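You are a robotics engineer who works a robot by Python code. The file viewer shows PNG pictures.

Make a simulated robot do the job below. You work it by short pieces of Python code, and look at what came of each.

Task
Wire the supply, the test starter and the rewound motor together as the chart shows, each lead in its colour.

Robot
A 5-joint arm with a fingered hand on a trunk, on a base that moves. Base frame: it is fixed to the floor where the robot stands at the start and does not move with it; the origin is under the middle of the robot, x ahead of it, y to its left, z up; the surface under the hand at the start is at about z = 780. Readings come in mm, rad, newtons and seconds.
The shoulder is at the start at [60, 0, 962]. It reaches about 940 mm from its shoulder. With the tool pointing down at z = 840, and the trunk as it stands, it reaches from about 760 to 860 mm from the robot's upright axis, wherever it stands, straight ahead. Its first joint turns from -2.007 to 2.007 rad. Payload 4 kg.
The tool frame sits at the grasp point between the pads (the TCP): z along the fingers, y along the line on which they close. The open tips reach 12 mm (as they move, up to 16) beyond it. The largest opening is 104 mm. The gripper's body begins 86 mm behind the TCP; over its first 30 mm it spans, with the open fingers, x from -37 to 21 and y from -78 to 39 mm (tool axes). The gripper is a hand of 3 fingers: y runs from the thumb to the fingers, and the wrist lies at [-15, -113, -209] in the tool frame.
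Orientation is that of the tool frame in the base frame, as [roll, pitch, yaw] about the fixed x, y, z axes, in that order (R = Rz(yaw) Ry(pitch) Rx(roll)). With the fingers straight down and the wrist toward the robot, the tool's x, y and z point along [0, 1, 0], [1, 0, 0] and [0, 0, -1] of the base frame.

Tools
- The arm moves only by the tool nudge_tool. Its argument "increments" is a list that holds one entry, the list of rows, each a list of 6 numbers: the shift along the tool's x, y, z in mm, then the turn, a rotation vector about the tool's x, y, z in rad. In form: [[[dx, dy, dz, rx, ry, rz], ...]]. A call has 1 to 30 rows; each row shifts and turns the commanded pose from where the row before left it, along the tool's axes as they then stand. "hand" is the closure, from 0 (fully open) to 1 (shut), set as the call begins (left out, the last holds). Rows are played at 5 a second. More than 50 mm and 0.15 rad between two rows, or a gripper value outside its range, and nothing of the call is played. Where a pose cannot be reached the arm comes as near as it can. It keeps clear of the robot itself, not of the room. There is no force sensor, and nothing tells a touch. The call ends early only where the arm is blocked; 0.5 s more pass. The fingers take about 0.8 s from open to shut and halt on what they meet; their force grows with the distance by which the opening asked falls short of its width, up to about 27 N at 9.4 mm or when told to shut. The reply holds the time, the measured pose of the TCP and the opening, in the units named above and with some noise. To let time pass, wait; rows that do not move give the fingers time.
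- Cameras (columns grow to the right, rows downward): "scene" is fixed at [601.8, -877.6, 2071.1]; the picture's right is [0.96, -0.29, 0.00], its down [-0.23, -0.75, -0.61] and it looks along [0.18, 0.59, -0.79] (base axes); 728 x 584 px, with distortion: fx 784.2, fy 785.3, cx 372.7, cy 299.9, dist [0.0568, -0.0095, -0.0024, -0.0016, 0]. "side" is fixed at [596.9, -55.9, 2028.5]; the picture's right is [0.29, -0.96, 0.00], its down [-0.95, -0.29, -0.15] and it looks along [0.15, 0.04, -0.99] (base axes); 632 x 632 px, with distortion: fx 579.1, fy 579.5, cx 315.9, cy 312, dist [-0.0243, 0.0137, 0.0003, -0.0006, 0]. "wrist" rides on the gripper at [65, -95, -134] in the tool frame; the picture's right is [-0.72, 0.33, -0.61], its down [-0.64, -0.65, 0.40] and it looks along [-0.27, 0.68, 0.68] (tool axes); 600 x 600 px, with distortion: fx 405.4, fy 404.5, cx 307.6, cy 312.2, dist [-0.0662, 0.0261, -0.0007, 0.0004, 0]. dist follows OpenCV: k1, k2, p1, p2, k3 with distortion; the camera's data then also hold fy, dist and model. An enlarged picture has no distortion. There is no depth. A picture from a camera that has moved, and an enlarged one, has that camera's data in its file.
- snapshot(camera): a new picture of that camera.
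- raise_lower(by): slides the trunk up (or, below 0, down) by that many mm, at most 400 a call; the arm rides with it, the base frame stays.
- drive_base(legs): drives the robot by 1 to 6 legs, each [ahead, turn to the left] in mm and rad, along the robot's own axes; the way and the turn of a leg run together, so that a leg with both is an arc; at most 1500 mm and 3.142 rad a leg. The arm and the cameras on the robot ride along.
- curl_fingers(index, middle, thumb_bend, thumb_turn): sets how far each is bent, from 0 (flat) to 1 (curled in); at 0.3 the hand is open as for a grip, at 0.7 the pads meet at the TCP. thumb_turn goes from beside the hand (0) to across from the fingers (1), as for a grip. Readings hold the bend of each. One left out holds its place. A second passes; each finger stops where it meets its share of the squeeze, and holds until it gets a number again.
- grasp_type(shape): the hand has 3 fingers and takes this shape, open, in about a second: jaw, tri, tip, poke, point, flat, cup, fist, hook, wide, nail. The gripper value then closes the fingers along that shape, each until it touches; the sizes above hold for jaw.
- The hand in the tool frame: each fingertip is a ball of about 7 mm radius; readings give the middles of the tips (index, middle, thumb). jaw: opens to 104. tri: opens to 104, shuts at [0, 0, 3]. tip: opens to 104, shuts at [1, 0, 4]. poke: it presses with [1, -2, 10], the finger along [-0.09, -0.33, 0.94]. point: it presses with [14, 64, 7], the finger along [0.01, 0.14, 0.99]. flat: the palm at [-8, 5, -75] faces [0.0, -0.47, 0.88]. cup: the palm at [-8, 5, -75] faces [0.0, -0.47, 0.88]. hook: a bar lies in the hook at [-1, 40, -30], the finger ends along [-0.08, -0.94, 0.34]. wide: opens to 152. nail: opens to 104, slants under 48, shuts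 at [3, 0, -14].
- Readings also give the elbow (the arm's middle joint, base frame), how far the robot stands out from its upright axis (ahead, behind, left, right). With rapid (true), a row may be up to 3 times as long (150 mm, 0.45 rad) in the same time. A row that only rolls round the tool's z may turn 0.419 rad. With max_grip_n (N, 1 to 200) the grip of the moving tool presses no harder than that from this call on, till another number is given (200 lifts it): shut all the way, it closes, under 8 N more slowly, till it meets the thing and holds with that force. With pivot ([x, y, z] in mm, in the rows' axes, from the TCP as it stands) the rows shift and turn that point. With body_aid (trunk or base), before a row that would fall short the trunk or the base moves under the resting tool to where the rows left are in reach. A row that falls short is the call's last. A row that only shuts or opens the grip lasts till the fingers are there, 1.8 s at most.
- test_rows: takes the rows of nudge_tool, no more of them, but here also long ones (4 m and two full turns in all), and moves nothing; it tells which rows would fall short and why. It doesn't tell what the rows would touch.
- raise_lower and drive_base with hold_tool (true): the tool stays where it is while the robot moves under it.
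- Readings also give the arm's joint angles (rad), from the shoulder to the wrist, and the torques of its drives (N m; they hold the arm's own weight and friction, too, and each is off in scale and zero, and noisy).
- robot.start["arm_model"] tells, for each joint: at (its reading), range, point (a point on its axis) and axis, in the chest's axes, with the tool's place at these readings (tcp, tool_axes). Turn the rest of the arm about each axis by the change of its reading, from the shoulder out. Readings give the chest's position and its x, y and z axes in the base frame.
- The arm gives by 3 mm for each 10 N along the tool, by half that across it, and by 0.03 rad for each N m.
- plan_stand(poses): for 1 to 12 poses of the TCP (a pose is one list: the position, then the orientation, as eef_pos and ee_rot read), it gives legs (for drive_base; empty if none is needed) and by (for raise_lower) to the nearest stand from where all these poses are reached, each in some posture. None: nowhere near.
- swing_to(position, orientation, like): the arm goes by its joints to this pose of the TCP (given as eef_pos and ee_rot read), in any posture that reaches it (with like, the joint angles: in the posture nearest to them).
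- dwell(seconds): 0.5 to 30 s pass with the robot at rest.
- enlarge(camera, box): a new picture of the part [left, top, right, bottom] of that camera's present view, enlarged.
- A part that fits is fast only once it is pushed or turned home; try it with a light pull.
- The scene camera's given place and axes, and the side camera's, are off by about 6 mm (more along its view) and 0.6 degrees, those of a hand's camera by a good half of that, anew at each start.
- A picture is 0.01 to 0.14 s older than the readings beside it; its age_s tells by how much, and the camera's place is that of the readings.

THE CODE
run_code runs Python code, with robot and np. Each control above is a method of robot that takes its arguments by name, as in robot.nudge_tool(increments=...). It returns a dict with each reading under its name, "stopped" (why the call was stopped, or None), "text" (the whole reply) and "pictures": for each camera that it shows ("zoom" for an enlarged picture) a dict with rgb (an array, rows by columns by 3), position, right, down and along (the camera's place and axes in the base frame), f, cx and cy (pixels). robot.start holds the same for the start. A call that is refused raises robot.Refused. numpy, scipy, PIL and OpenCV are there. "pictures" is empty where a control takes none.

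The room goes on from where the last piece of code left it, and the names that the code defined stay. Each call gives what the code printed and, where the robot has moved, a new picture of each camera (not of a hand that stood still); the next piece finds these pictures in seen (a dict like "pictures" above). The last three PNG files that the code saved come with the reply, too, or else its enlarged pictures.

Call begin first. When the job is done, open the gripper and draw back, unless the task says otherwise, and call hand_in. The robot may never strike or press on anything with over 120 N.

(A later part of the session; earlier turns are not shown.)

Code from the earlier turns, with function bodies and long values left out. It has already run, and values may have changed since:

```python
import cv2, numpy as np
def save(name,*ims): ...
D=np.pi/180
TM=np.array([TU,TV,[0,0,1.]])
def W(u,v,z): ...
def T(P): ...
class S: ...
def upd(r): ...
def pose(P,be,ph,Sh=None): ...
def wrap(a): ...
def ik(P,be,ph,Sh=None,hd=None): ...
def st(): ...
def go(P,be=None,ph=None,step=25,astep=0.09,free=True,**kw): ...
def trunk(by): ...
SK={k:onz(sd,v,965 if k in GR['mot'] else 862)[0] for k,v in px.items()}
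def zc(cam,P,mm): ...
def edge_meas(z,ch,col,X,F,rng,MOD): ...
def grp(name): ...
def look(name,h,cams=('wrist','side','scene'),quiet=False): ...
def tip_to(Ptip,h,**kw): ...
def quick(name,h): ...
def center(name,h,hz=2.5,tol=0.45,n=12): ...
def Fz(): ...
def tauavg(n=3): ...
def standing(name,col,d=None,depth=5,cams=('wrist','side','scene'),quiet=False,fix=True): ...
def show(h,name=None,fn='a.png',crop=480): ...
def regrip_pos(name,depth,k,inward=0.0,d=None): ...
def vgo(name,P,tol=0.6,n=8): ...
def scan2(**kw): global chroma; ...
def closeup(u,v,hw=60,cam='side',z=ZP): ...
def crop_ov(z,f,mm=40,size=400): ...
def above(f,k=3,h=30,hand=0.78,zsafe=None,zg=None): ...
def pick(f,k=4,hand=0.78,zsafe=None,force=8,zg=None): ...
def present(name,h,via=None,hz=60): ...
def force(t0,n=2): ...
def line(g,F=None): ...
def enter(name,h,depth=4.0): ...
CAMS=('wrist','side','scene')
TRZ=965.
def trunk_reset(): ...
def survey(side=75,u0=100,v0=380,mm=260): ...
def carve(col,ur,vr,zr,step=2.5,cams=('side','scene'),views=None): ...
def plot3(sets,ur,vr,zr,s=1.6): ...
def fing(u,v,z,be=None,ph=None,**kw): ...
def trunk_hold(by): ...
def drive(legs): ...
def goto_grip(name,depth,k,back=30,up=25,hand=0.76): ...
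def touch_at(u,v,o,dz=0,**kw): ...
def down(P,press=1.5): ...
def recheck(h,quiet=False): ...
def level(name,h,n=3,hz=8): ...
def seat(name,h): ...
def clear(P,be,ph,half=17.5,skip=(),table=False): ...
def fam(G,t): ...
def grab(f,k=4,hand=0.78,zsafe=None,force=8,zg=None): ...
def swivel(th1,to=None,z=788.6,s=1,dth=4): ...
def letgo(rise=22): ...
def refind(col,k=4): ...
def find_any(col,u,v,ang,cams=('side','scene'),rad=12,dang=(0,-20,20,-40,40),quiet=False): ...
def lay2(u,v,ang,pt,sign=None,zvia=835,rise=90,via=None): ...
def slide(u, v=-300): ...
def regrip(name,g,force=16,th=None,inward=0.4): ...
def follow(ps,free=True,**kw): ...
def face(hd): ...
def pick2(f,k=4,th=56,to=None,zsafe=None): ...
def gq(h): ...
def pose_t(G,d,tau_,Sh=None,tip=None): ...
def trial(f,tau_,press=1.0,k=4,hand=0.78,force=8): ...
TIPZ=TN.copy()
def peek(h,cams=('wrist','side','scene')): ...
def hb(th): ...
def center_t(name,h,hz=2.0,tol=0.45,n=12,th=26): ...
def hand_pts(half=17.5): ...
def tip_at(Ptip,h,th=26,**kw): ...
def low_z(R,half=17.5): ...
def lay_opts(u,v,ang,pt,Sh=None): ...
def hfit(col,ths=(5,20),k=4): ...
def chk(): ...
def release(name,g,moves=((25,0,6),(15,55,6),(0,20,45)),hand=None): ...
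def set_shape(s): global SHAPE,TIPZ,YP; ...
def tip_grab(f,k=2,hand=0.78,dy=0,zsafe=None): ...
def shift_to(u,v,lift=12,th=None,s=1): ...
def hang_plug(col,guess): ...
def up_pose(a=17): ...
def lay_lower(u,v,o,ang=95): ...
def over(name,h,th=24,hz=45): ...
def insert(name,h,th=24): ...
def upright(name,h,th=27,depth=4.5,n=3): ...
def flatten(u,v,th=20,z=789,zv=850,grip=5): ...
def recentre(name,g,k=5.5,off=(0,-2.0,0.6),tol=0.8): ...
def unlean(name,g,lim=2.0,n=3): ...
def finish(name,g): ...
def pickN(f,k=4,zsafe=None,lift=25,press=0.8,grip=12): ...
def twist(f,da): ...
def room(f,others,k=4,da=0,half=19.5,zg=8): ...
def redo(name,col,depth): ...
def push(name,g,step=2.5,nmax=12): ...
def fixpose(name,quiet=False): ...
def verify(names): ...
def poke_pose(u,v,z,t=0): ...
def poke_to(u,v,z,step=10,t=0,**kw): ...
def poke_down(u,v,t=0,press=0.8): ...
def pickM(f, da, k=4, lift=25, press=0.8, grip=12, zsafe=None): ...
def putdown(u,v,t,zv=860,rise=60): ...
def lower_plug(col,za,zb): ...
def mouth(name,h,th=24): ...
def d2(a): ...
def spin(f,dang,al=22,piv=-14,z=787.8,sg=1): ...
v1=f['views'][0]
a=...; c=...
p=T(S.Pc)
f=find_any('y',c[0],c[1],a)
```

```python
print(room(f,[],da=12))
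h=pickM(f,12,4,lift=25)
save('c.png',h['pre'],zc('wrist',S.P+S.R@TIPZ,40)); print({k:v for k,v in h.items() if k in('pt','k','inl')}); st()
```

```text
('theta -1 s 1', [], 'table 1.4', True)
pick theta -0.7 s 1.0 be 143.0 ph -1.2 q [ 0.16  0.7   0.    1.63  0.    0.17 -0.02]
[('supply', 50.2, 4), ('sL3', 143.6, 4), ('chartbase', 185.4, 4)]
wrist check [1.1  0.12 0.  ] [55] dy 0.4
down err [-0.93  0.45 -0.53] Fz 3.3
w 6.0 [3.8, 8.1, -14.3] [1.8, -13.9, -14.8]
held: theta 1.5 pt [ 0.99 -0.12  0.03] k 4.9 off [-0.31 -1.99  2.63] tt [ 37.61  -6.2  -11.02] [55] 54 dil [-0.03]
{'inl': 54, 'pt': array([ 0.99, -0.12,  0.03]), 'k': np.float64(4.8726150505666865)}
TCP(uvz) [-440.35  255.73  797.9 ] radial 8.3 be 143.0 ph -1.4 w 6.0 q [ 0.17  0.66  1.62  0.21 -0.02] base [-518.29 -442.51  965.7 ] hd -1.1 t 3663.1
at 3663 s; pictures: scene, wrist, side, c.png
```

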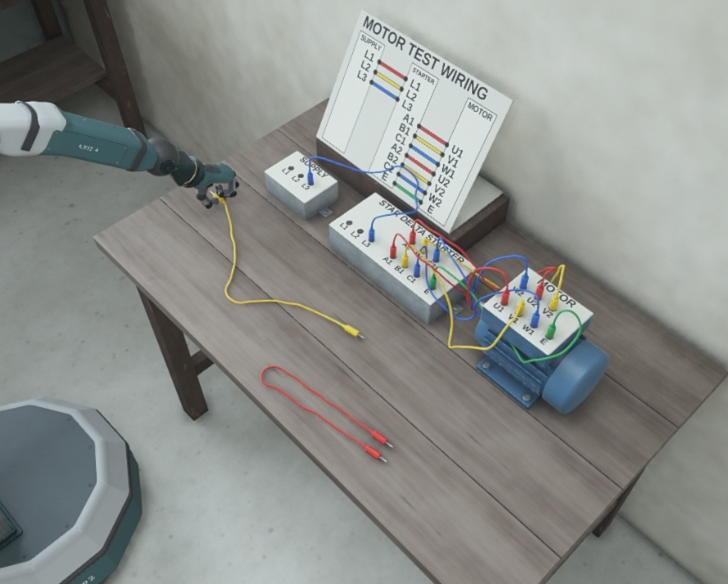

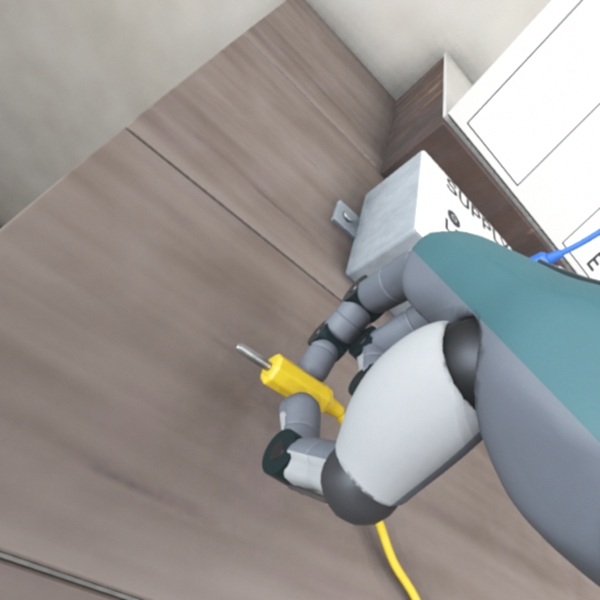

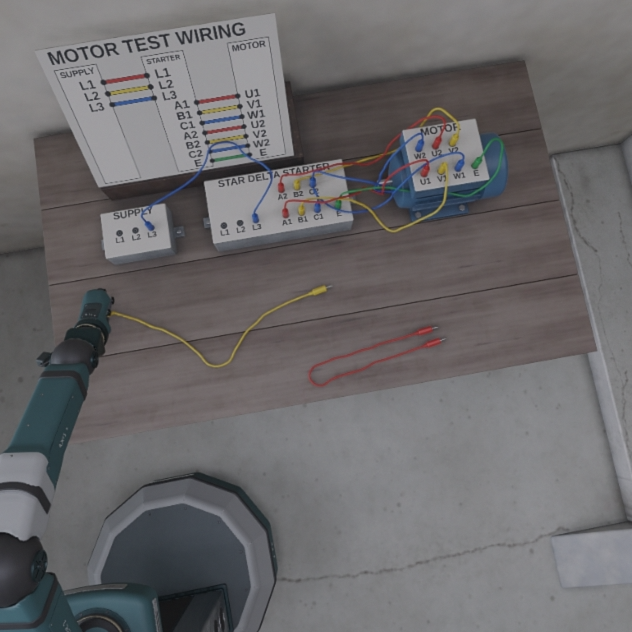

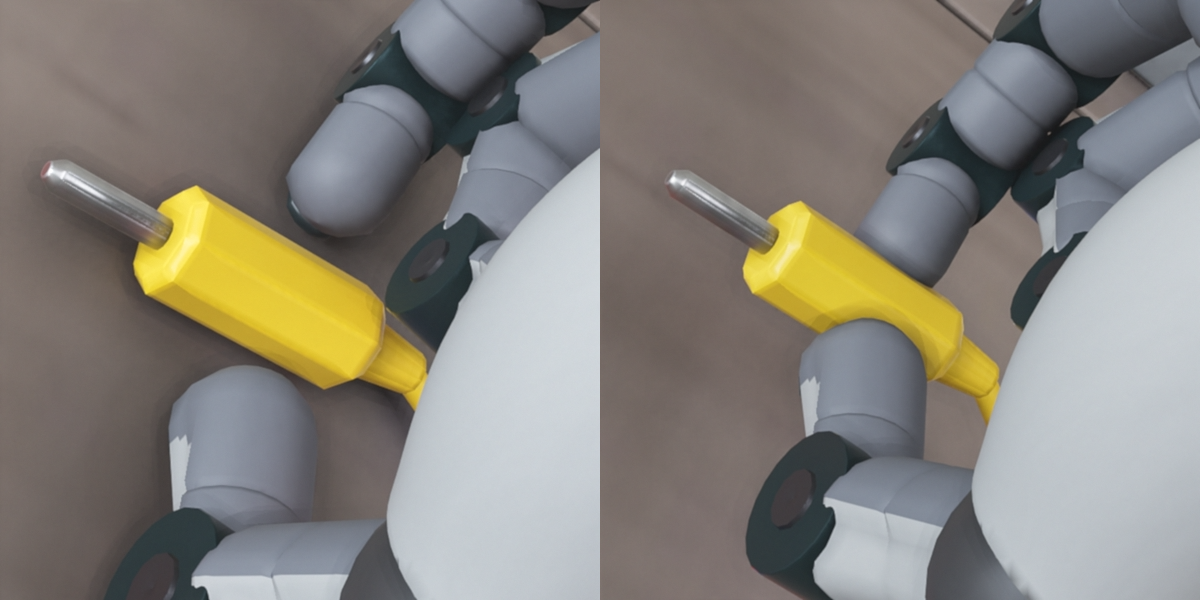

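```python
bu,pu=up_pose(0)
go(W(-420,215,850),step=15); chk()
go(W(-380,175,910),(S.be+bu)/2,(S.ph+pu)/2,step=18); chk()
go(W(-300,175,1020),bu,pu,step=20); chk()
go(W(-130,220,1210),step=22); chk(); st()
```

```text
TCP(uvz) [-130.2   219.84 1210.1 ] radial 35.7 be 90.2 ph 89.8 w 5.8 q [ 0.64  0.29  1.63 -0.34  1.57] base [-518.29 -442.51  965.7 ] hd -1.1 t 3673.3
at 3673 s; pictures: scene, wrist, side
```

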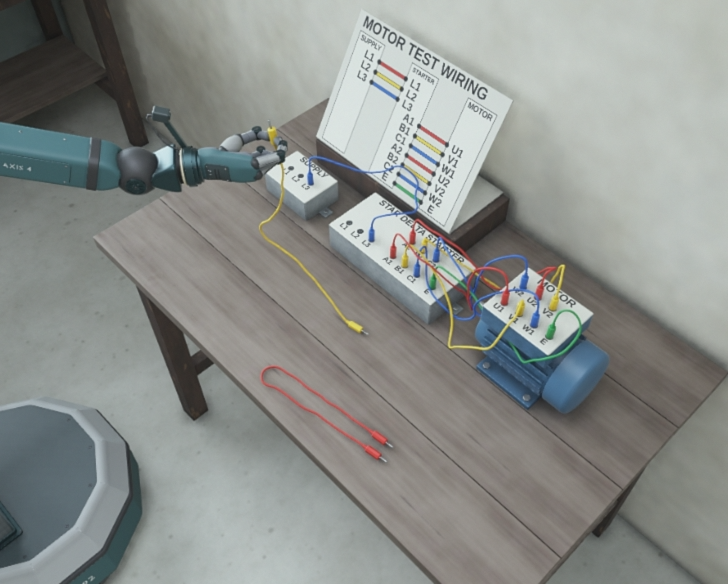

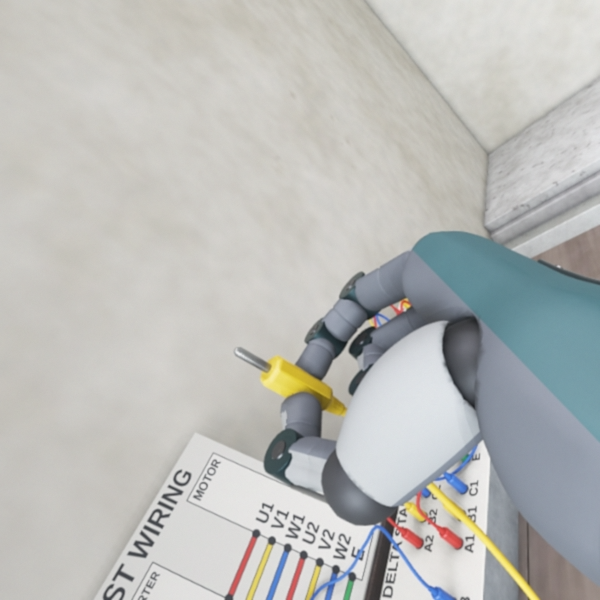

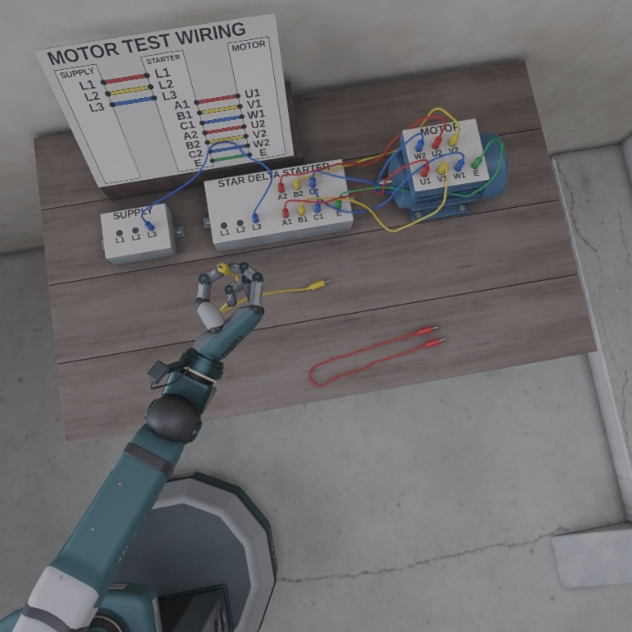

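```python
for i in range(4): trunk(50); chk()
go(W(-474,175,1410),step=22); chk(); upd(robot.dwell(seconds=3))
za=zc('scene',S.Pc-[0,0,555],90); zb=zc('side',S.Pc-[0,0,555],90); save('b.png',za,zb)
o=lower_plug('y',za,zb); print(o); st()
```

```text
lower plug [-474.44  162.59  862.35] [0.04191026089518169, 0.04191026089534499] [array([325., 291.]), array([310., 353.])]
[  0.25  12.65 546.87]
TCP(uvz) [-474.53  175.76 1407.4 ] radial 8.3 be 90.0 ph 89.6 w 5.8 q [ 0.16 -0.15  2.15 -0.43  1.57] base [-518.16 -441.79 1166.4 ] hd -1.1 t 3689.1
at 3689 s; pictures: scene, wrist, side, b.png
```

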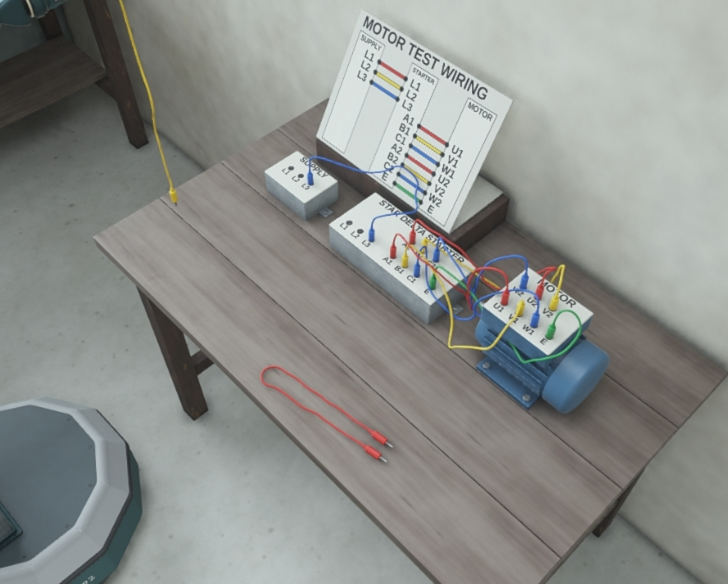

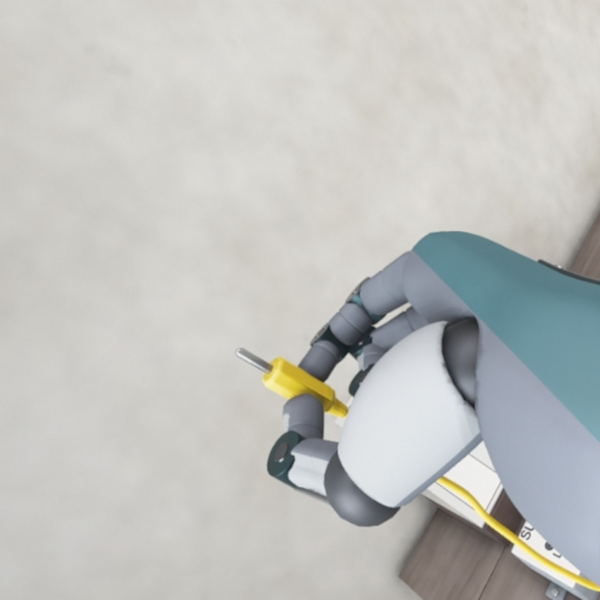

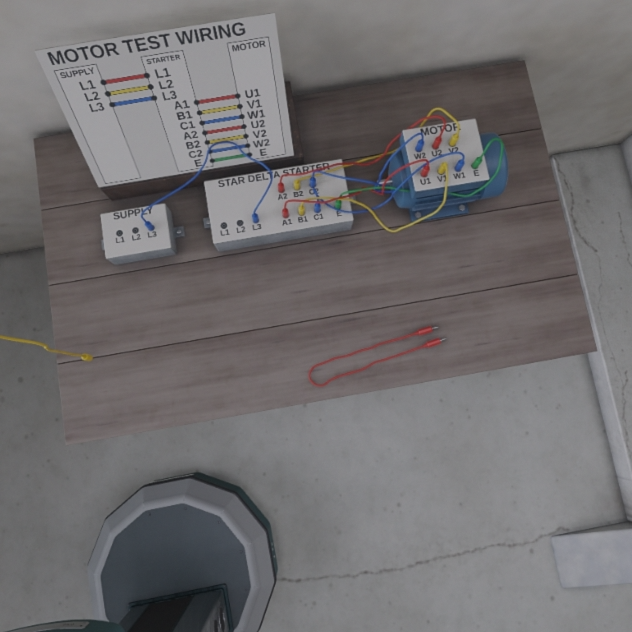

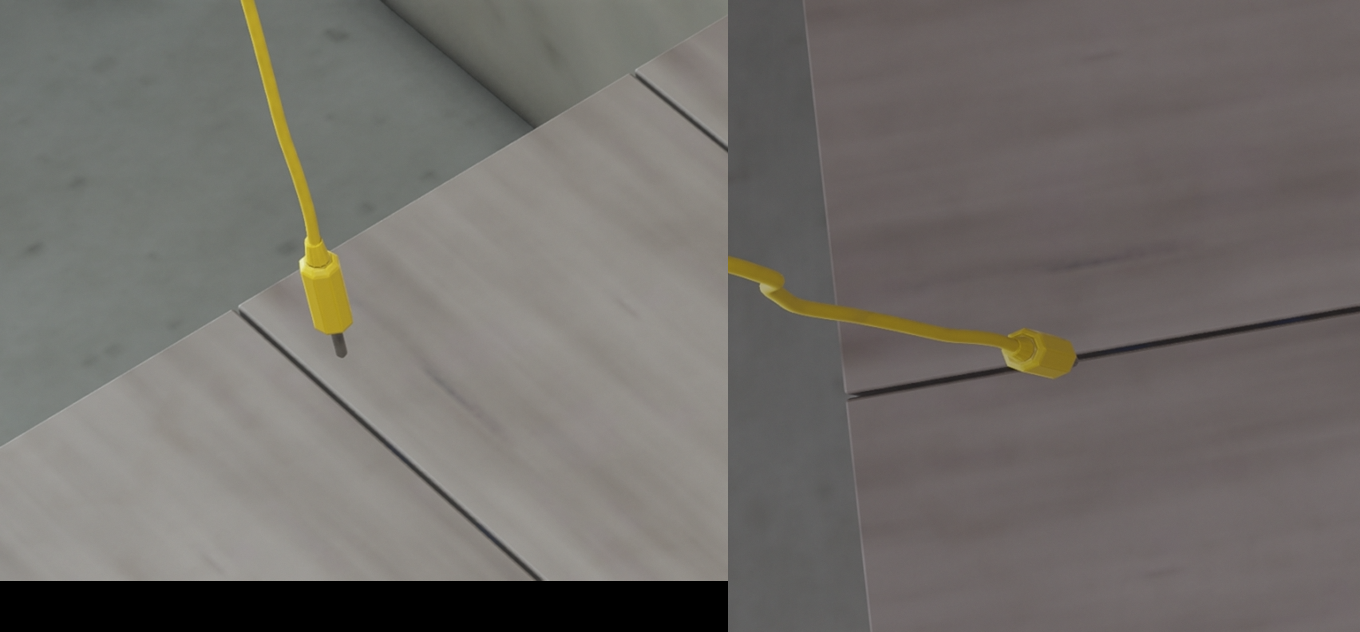

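```python
lay_lower(-475,170,o,ang=90); chk()
go(W(-314,185,1180),step=12); chk()
f2=find_any('y',-445,170,-90,rad=25); save('c.png',*f2['views']); st()
```

```text
y C [-451.23  181.4   786.5 ] ang -45.2 [17, 12] 24 med 0.12
TCP(uvz) [-314.54  184.95 1181.  ] radial 23.2 be 89.9 ph 89.9 w 6.2 q [ 0.43  0.41  2.25 -1.09  1.57] base [-518.16 -441.79 1166.4 ] hd -1.1 t 3699.9
at 3700 s; pictures: scene, wrist, side, c.png
```

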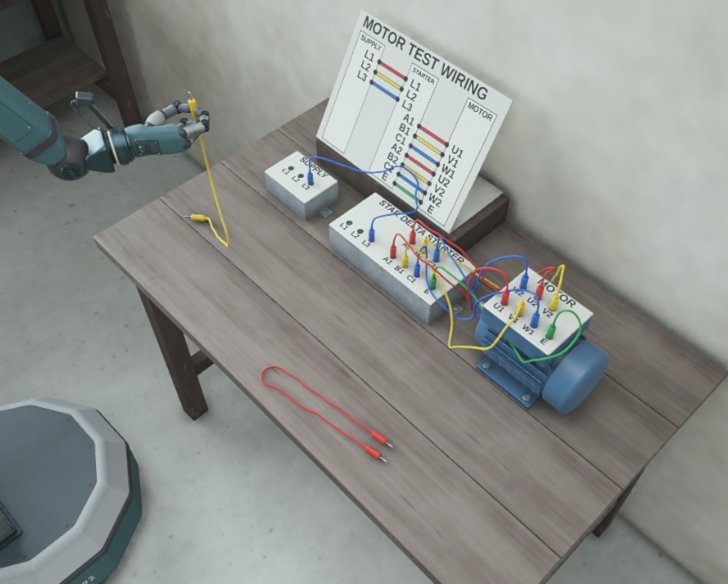

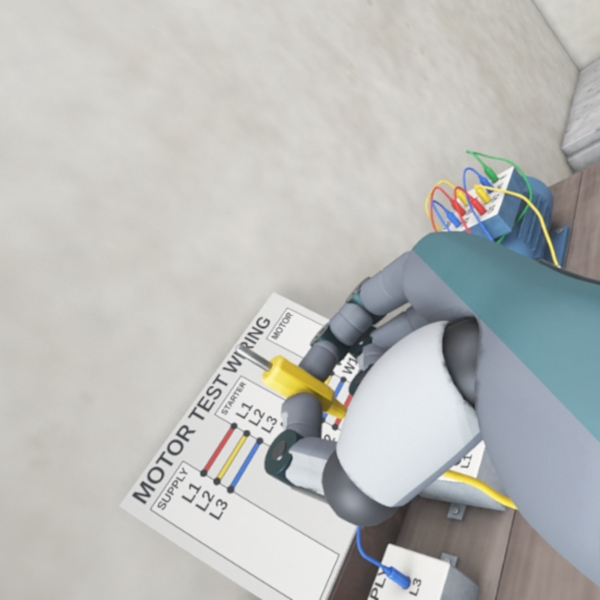

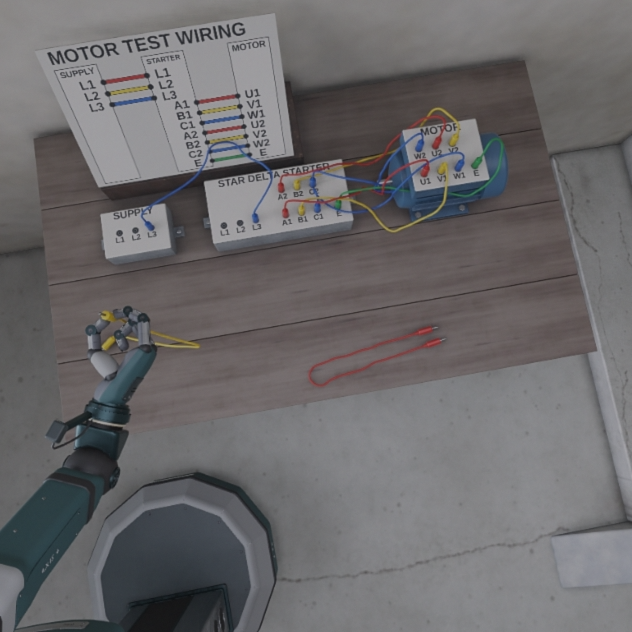

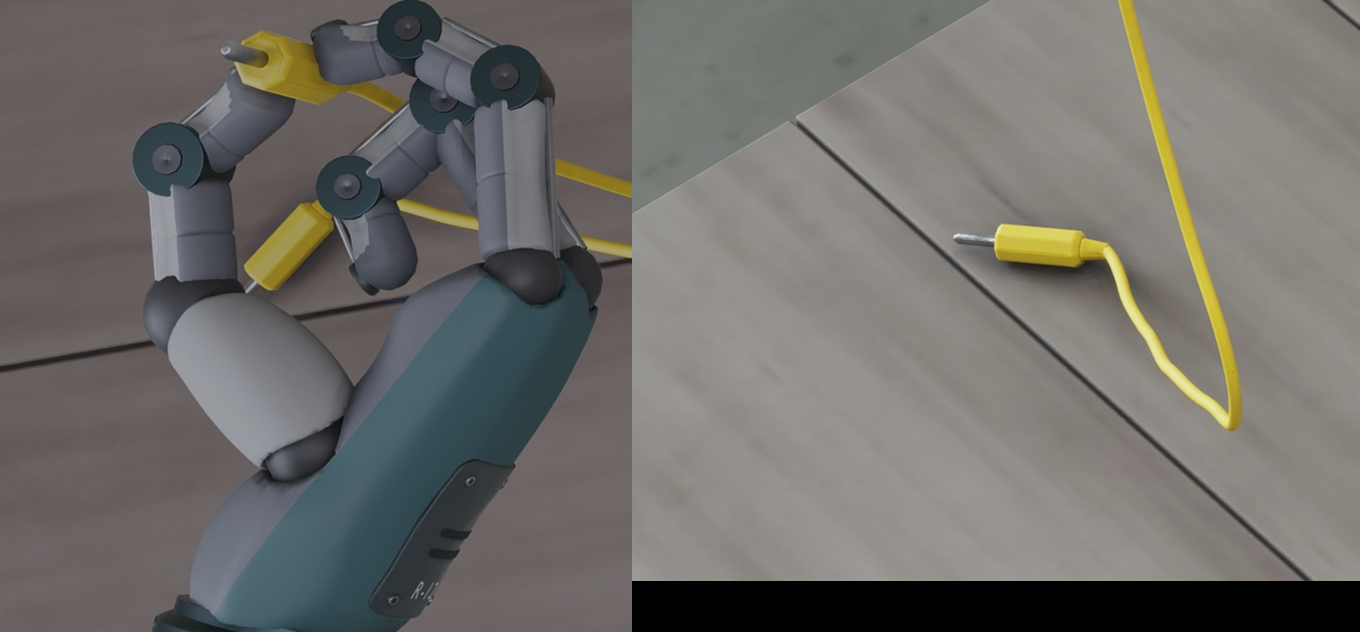

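```python
f2=find_any('y',-450,182,-127,cams=('scene',))
trunk(-65); go(W(-269,200,1115),step=14); trunk(-65); chk()
go(W(-249,200,1040),135*D,10*D,step=14); chk(); trunk(TRZ-S.C[2]); chk()
st()
```

```text
not found
TCP(uvz) [-247.82  200.76  970.3 ] radial 27.0 be 134.8 ph 10.1 w 5.8 q [0.49 0.37 1.61 0.37 0.18] base [-519.19 -442.95  965.3 ] hd -1.1 t 3715.8
at 3716 s; pictures: scene, wrist, side, 5593_zoom.png
```

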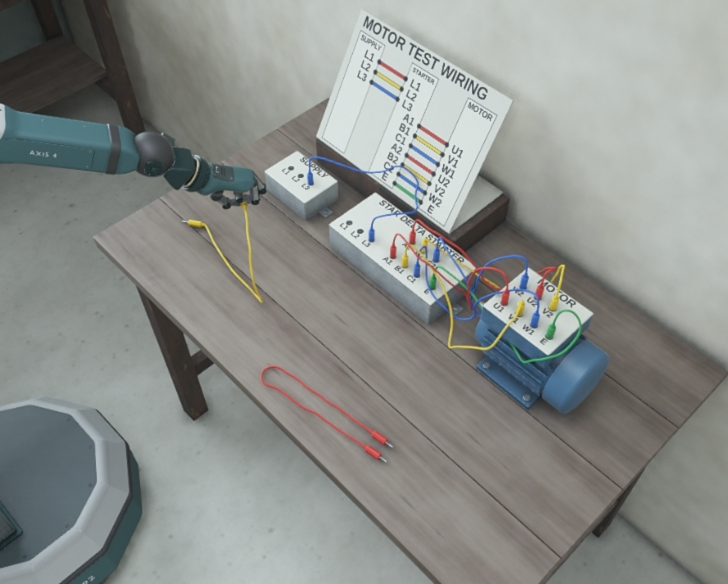

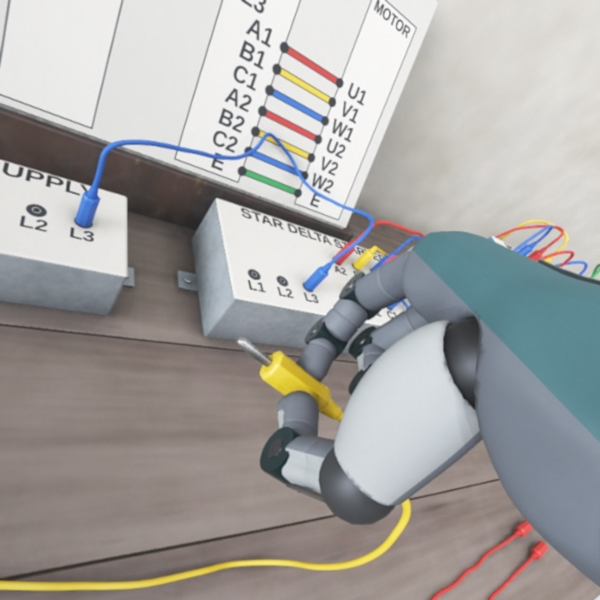

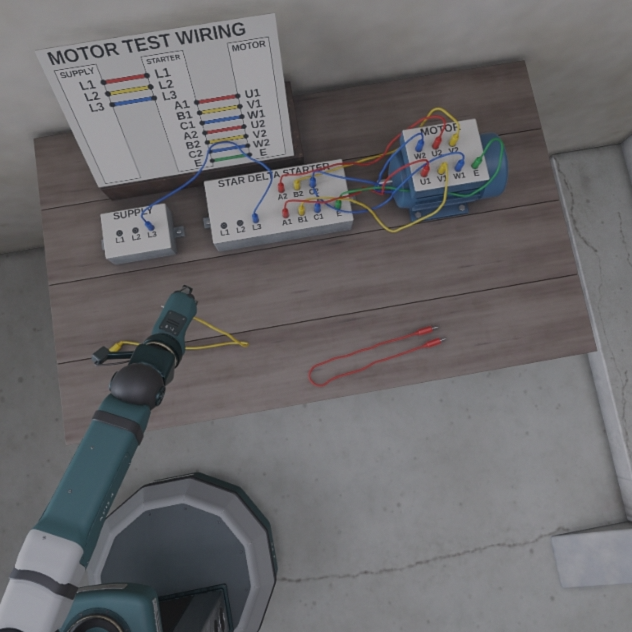

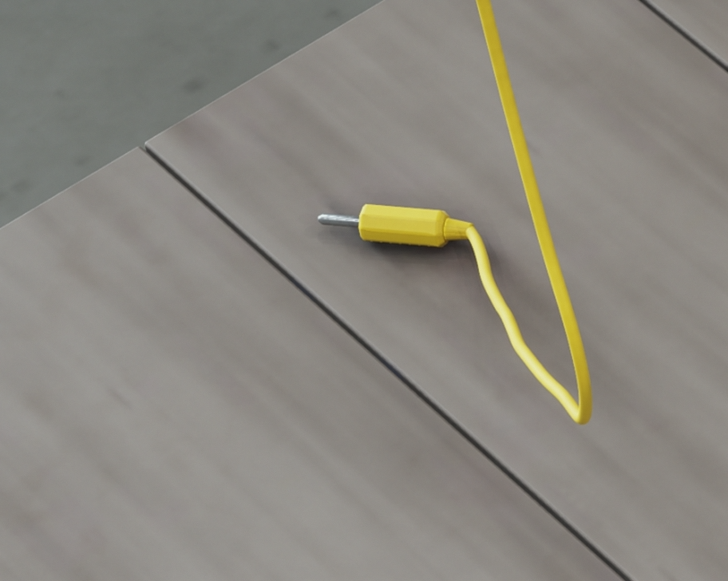

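```python
drive([[66,0]]); chk(); st()
go(W(-279,270,965),*hb(24),step=14); chk()
drive([[66,0]]); chk(); st()
h=hfit('y',(0,-10)); 
za=zc('scene',S.Pc,130); zb=zc('side',S.Pc,130); save('b.png',za,zb)
```

```text
TCP(uvz) [-250.89  266.33  969.6 ] radial 26.7 be 135.0 ph 10.2 w 5.8 q [0.49 0.38 1.61 0.37 0.18] base [-518.99 -377.12  966.2 ] hd -1.3 t 3717.1
TCP(uvz) [-282.16  336.57  966.9 ] radial 19.4 be 108.9 ph -74.9 w 5.8 q [ 0.36  0.29  2.03 -0.42 -1.31] base [-521.11 -311.47  965.7 ] hd -1.3 t 3723.0
  held theta -0.8 y -0.02 k 5.3 out 3.0 w 5.8 55
at 3724 s; pictures: scene, wrist, side, b.png
```

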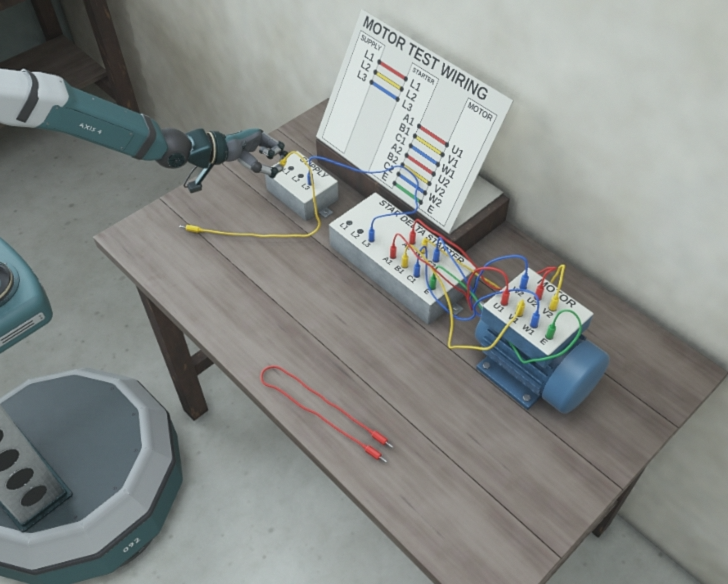

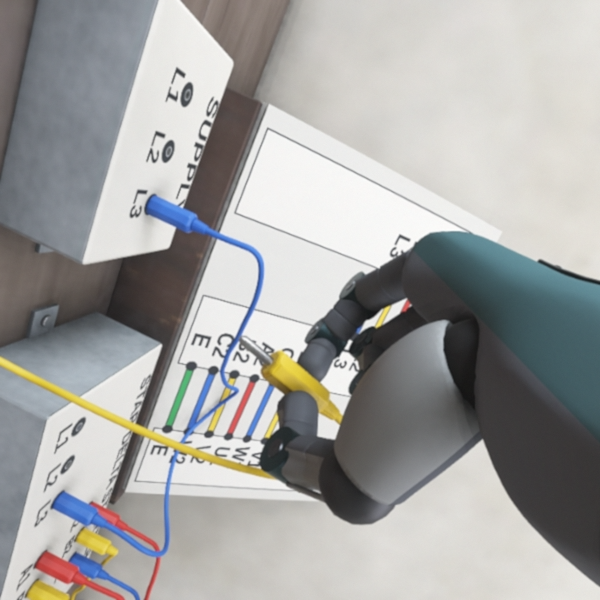

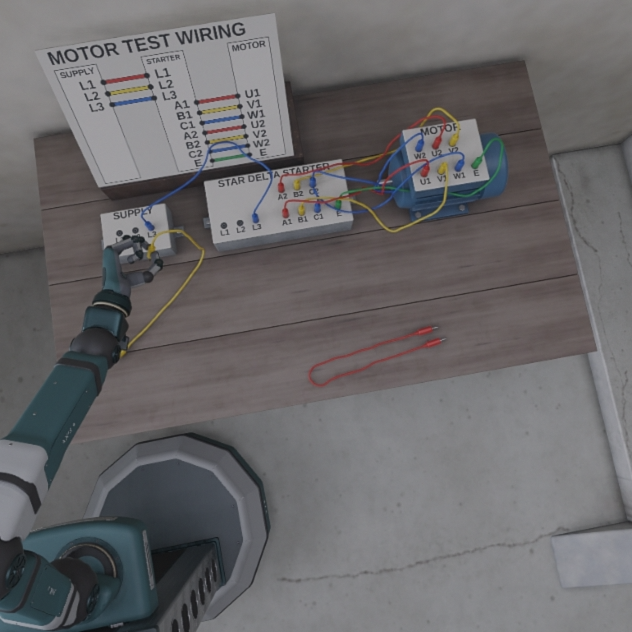

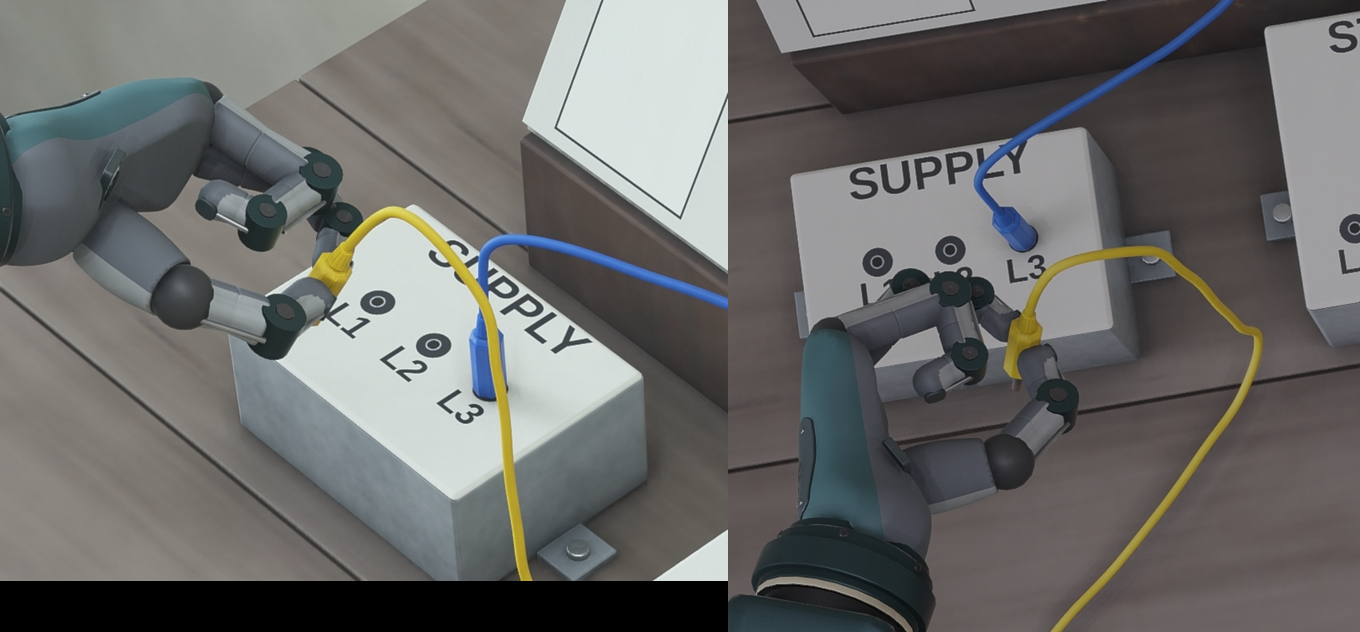

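```python
go(W(-345,345,945),step=14); chk()
h=over('sL2',h,th=22,hz=35); st()
```

```text
  held theta 0.6 y 0.06 k 5.0 out 2.3 w 5.7 60
fixpose ['sL1', 'sL2'] d [ 0.17 -0.27  0.7 ] [-0.05 -0.02  0.01] rms 0.05
held: theta -2.8 pt [ 1.   -0.05 -0.05] k 5.4 off [-0.02 -2.39  1.84] tt [ 38.58  -4.05 -14.54] [63, 41, 28] 122 dil [-0.17  0.06 -0.05]
sL2 tip-socket [ 0.58 -4.57 13.86] tilt [-17.53 -16.77] w 5.6 P-Pc [0.11 0.13 1.06]
heading 52 [('sL3', 3.4, 1), ('supply', 24.1, 2), ('chartbase', 49.2, 4)]
TCP(uvz) [-330.43  431.85  884.3 ] radial 13.2 be 107.5 ph -76.2 w 5.6 q [ 0.25  0.63  1.8  -0.55 -1.33] base [-521.07 -311.38  965.7 ] hd -1.3 t 3733.5
at 3734 s; pictures: scene, wrist, side, a.png
```

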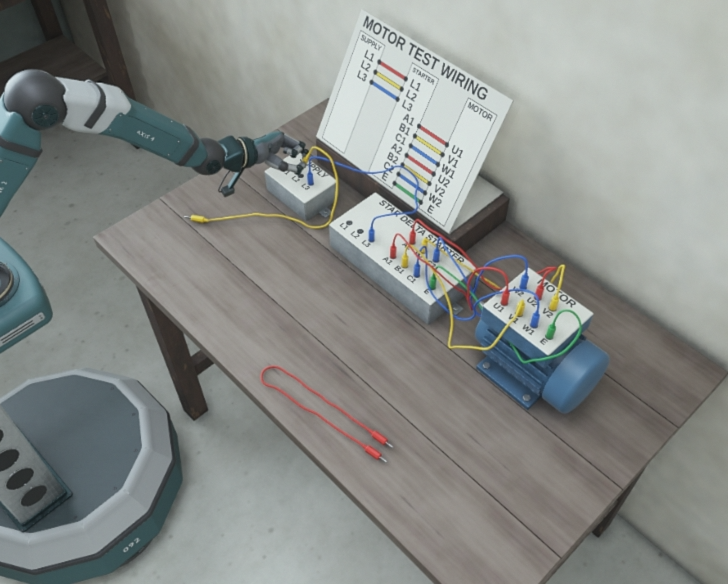

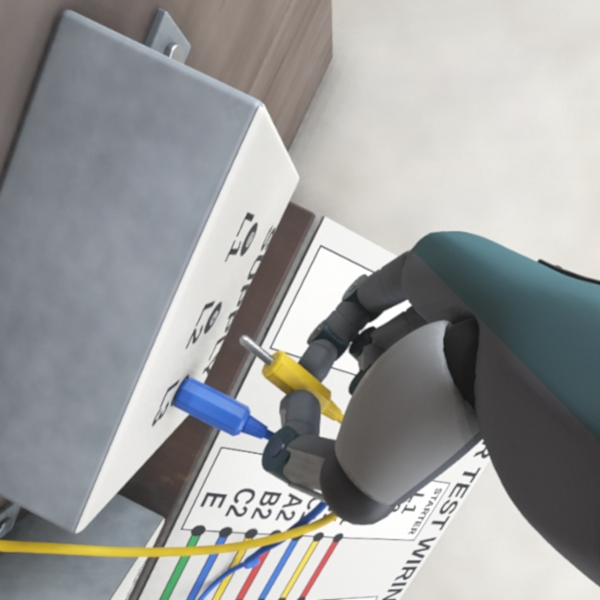

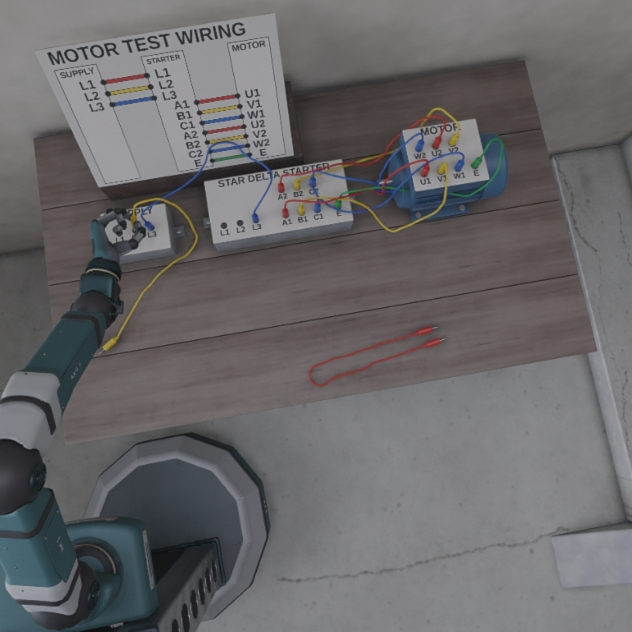

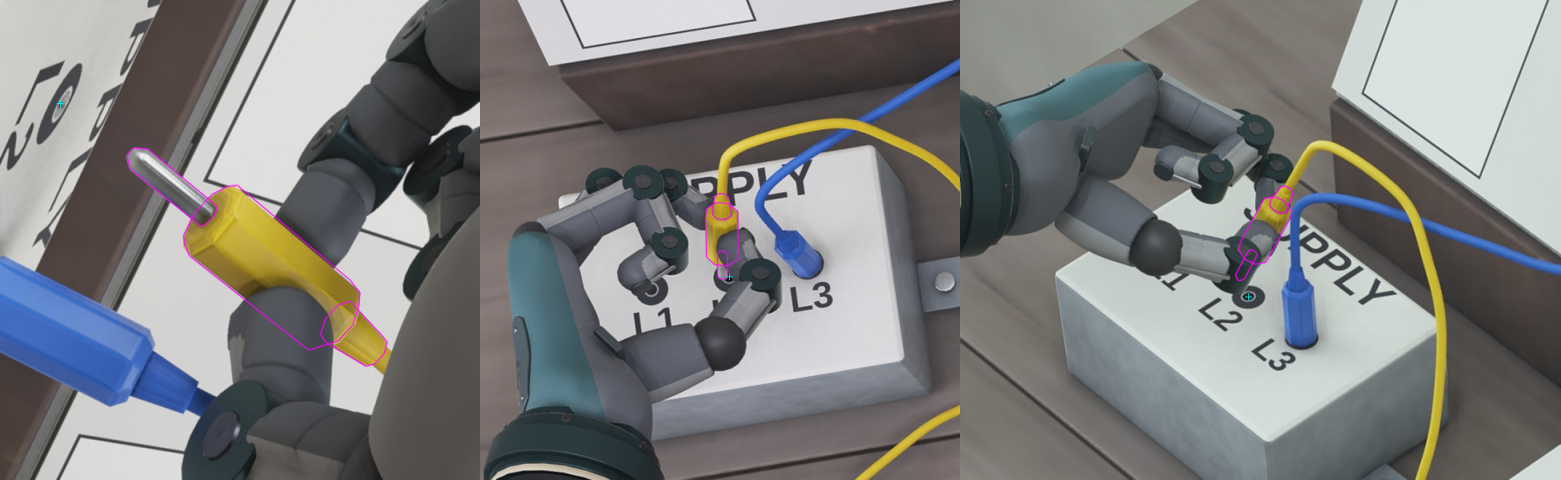

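```python
for th in (22,19,16,13):
    be,ph=hb(th); Ptip=SK['sL2']+[0,0,-2]; P=Ptip-pose(Ptip,be,ph)@h['tt']; P=Ptip-pose(P,be,ph)@h['tt']
    print(th,clear(P,be,ph,13,table=True),ik(P,be,ph), clear(P-[0,0,14]+TM.T@np.array([-8,-8,0]),be,ph,13,table=True))
```

```text
22 [('sL3', 3.4, 3), ('supply', 23.4, 2), ('chartbase', 44.5, 4)] [ 0.25  0.66  0.    1.78  0.   -0.57 -1.33] [('supply', 9.4, 2), ('sL3', 12.3, 1), ('table', 36.4, 12)]
19 [('sL3', 4.7, 3), ('supply', 23.9, 2), ('table', 44.1, 12)] [ 0.25  0.67  0.    1.8   0.   -0.63 -1.37] [('supply', 9.9, 2), ('sL3', 13.9, 1), ('table', 30.1, 12)]
16 [('sL3', 6.0, 3), ('supply', 24.3, 2), ('table', 37.7, 12)] [ 0.25  0.68  0.    1.82  0.   -0.7  -1.4 ] [('supply', 10.3, 2), ('sL3', 15.5, 1), ('table', 23.7, 12)]
13 [('sL3', 7.5, 3), ('supply', 24.6, 2), ('table', 31.3, 12)] [ 0.24  0.69  0.    1.83  0.   -0.77 -1.43] [('supply', 10.6, 2), ('sL3', 17.2, 1), ('table', 17.3, 12)]
at 3734 s; pictures: none, as the robot has not moved
```

```python
g,ok=insert('sL2',h,20); st()
```

```text
sL2 tip-socket [0.56 0.85 7.93] tilt [-15.24 -14.42] w 5.8 P-Pc [-0.    0.09  1.89]
  e [0.66 1.02 4.8 ]
  e [-0.2  -0.03  3.14]
sL2 tip-socket [ 1.76 -1.95  3.7 ] tilt [-12.33 -17.1 ] w 5.8 P-Pc [0.34 0.86 1.09]
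sL2 tip-socket [0.62 1.12 7.35] tilt [-12.47 -16.2 ] w 5.7 P-Pc [0.68 0.39 1.64]
  e [ 0.71 -0.09  5.17]
  e [0.02 0.52 3.11]
  e [0.28 0.56 2.83]
  e [ 0.4  -0.67  3.94]
  e [-0.17  0.15  3.77]
sL2 tip-socket [-0.97  1.59  3.03] tilt [-13.54 -13.25] w 6.0 P-Pc [0.66 0.31 2.24]
sL2 tip-socket [ 1.23 -0.65  7.05] tilt [-13.56 -13.54] w 6.0 P-Pc [ 1.15 -0.52  1.02]
  e [0.4  0.38 5.23]
no sockets seen
  e [-0.15 -0.09  1.66]
no sockets seen
sL2 tip-socket [ 0.   -0.79  1.53] tilt [-12.58 -13.46] w 6.4 P-Pc [0.13 0.21 0.  ]
sL2 tip-socket [-0.34 -1.94  0.26] tilt [-13.2  -16.11] w 6.4 P-Pc [0.08 0.39 1.85]
F [-0.25 -1.18  0.53]
Traceback (most recent call last):
  File "code273", line 1, in <module>
    g,ok=insert('sL2',h,20); st()
         ~~~~~~^^^^^^^^^^^^
  File "code165", line 2, in insert
    h=mouth(name,h,th); tl=np.hypot(*h['tilt']); g=upright(name,h,n=1 if tl<7 else 2 if tl<15 else 3); g,ok=finish(name,g); print('seated' if ok else 'NOT seated'); show(g,name); return g,ok
  File "code252", line 8, in mouth
    if h2['e'][2]>-0.9 or np.hypot(*h2['e'][:2])>2.2: raise Exception('pin not in the mouth')
                                                      ^^^^^^^^^^^^^^^^^^^^^^^^^^^^^^^^^^^^^^^
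Exception: pin not in the mouth
at 3763 s; pictures: scene, wrist, side, 5688_zoom.png, 5689_zoom.png, 5690_zoom.png
```

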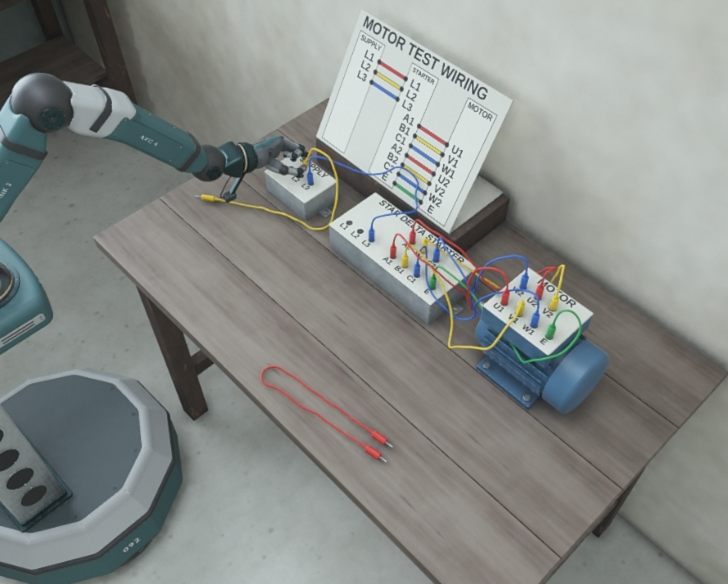

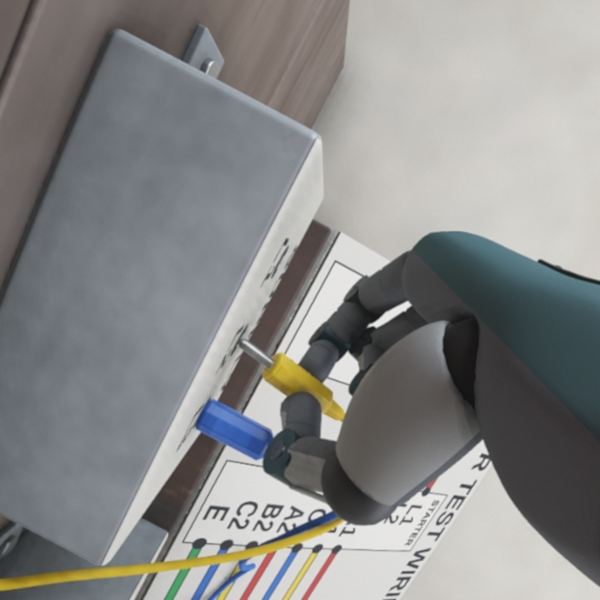

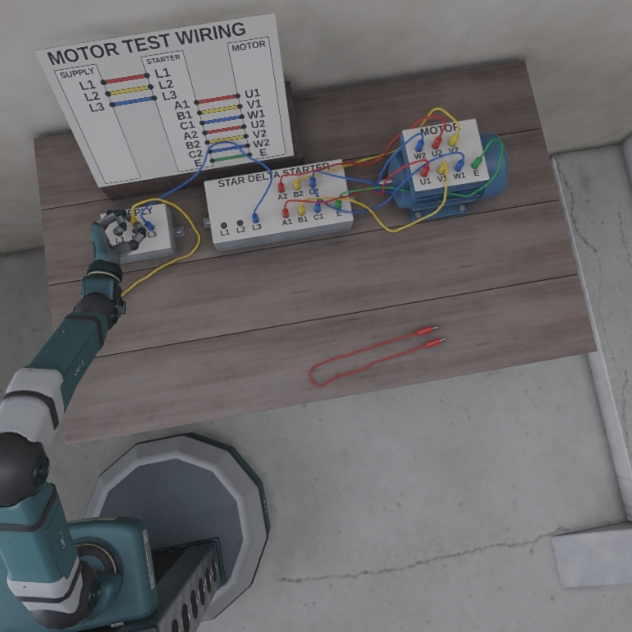

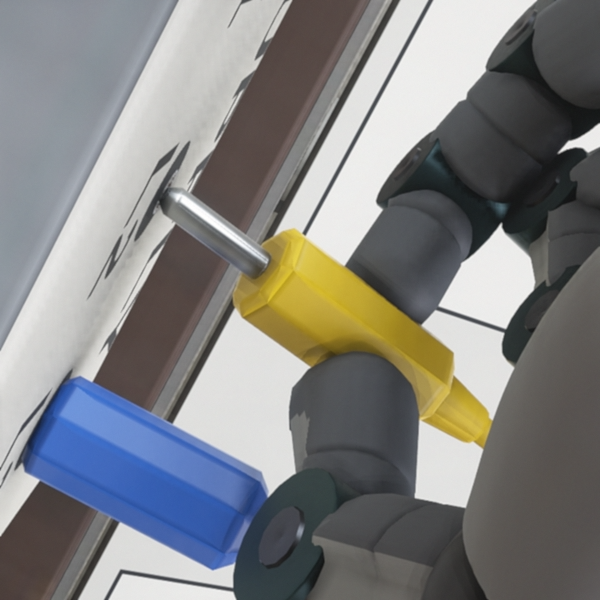

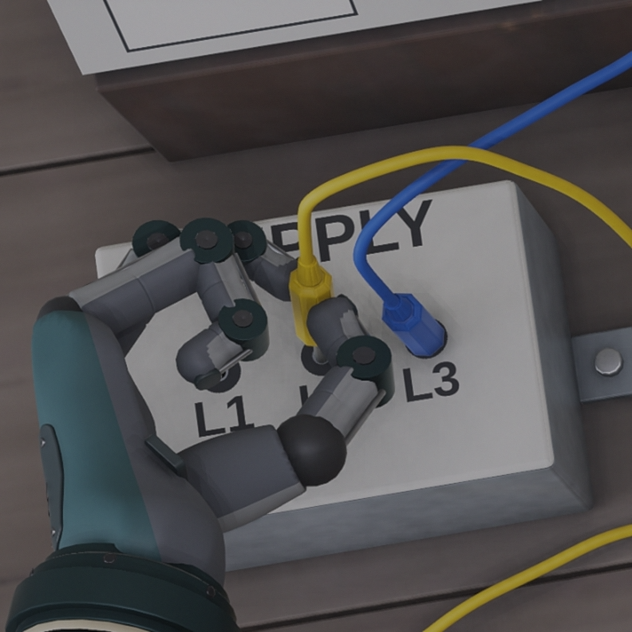

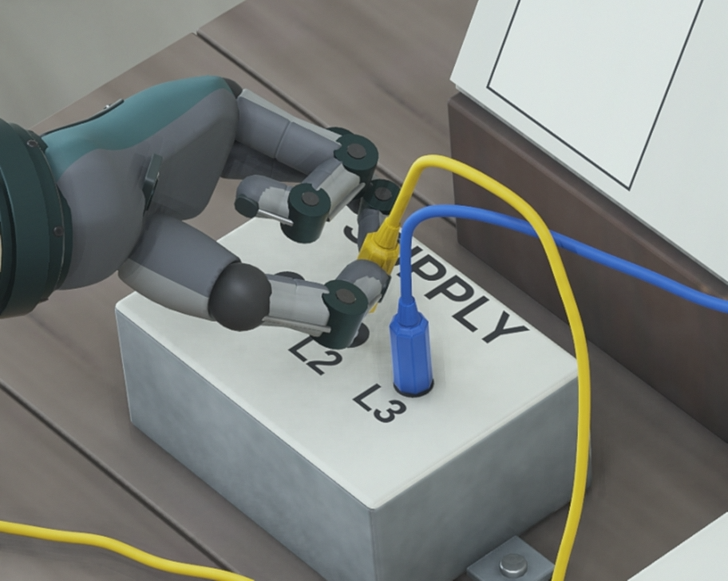

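```python
zs=[zc(c,SK['sL2'],18) for c in ('wrist','side','scene')]; save('b.png',*zs); st(); print(CAMS)
```

```text
TCP(uvz) [-333.99  435.21  871.72] radial 12.8 be 105.7 ph -77.8 w 6.4 q [ 0.25  0.66  1.8  -0.61 -1.36] base [-520.4  -311.15  962.6 ] hd -1.3 t 3762.9
('wrist', 'side', 'scene')
at 3763 s; pictures: b.png
```

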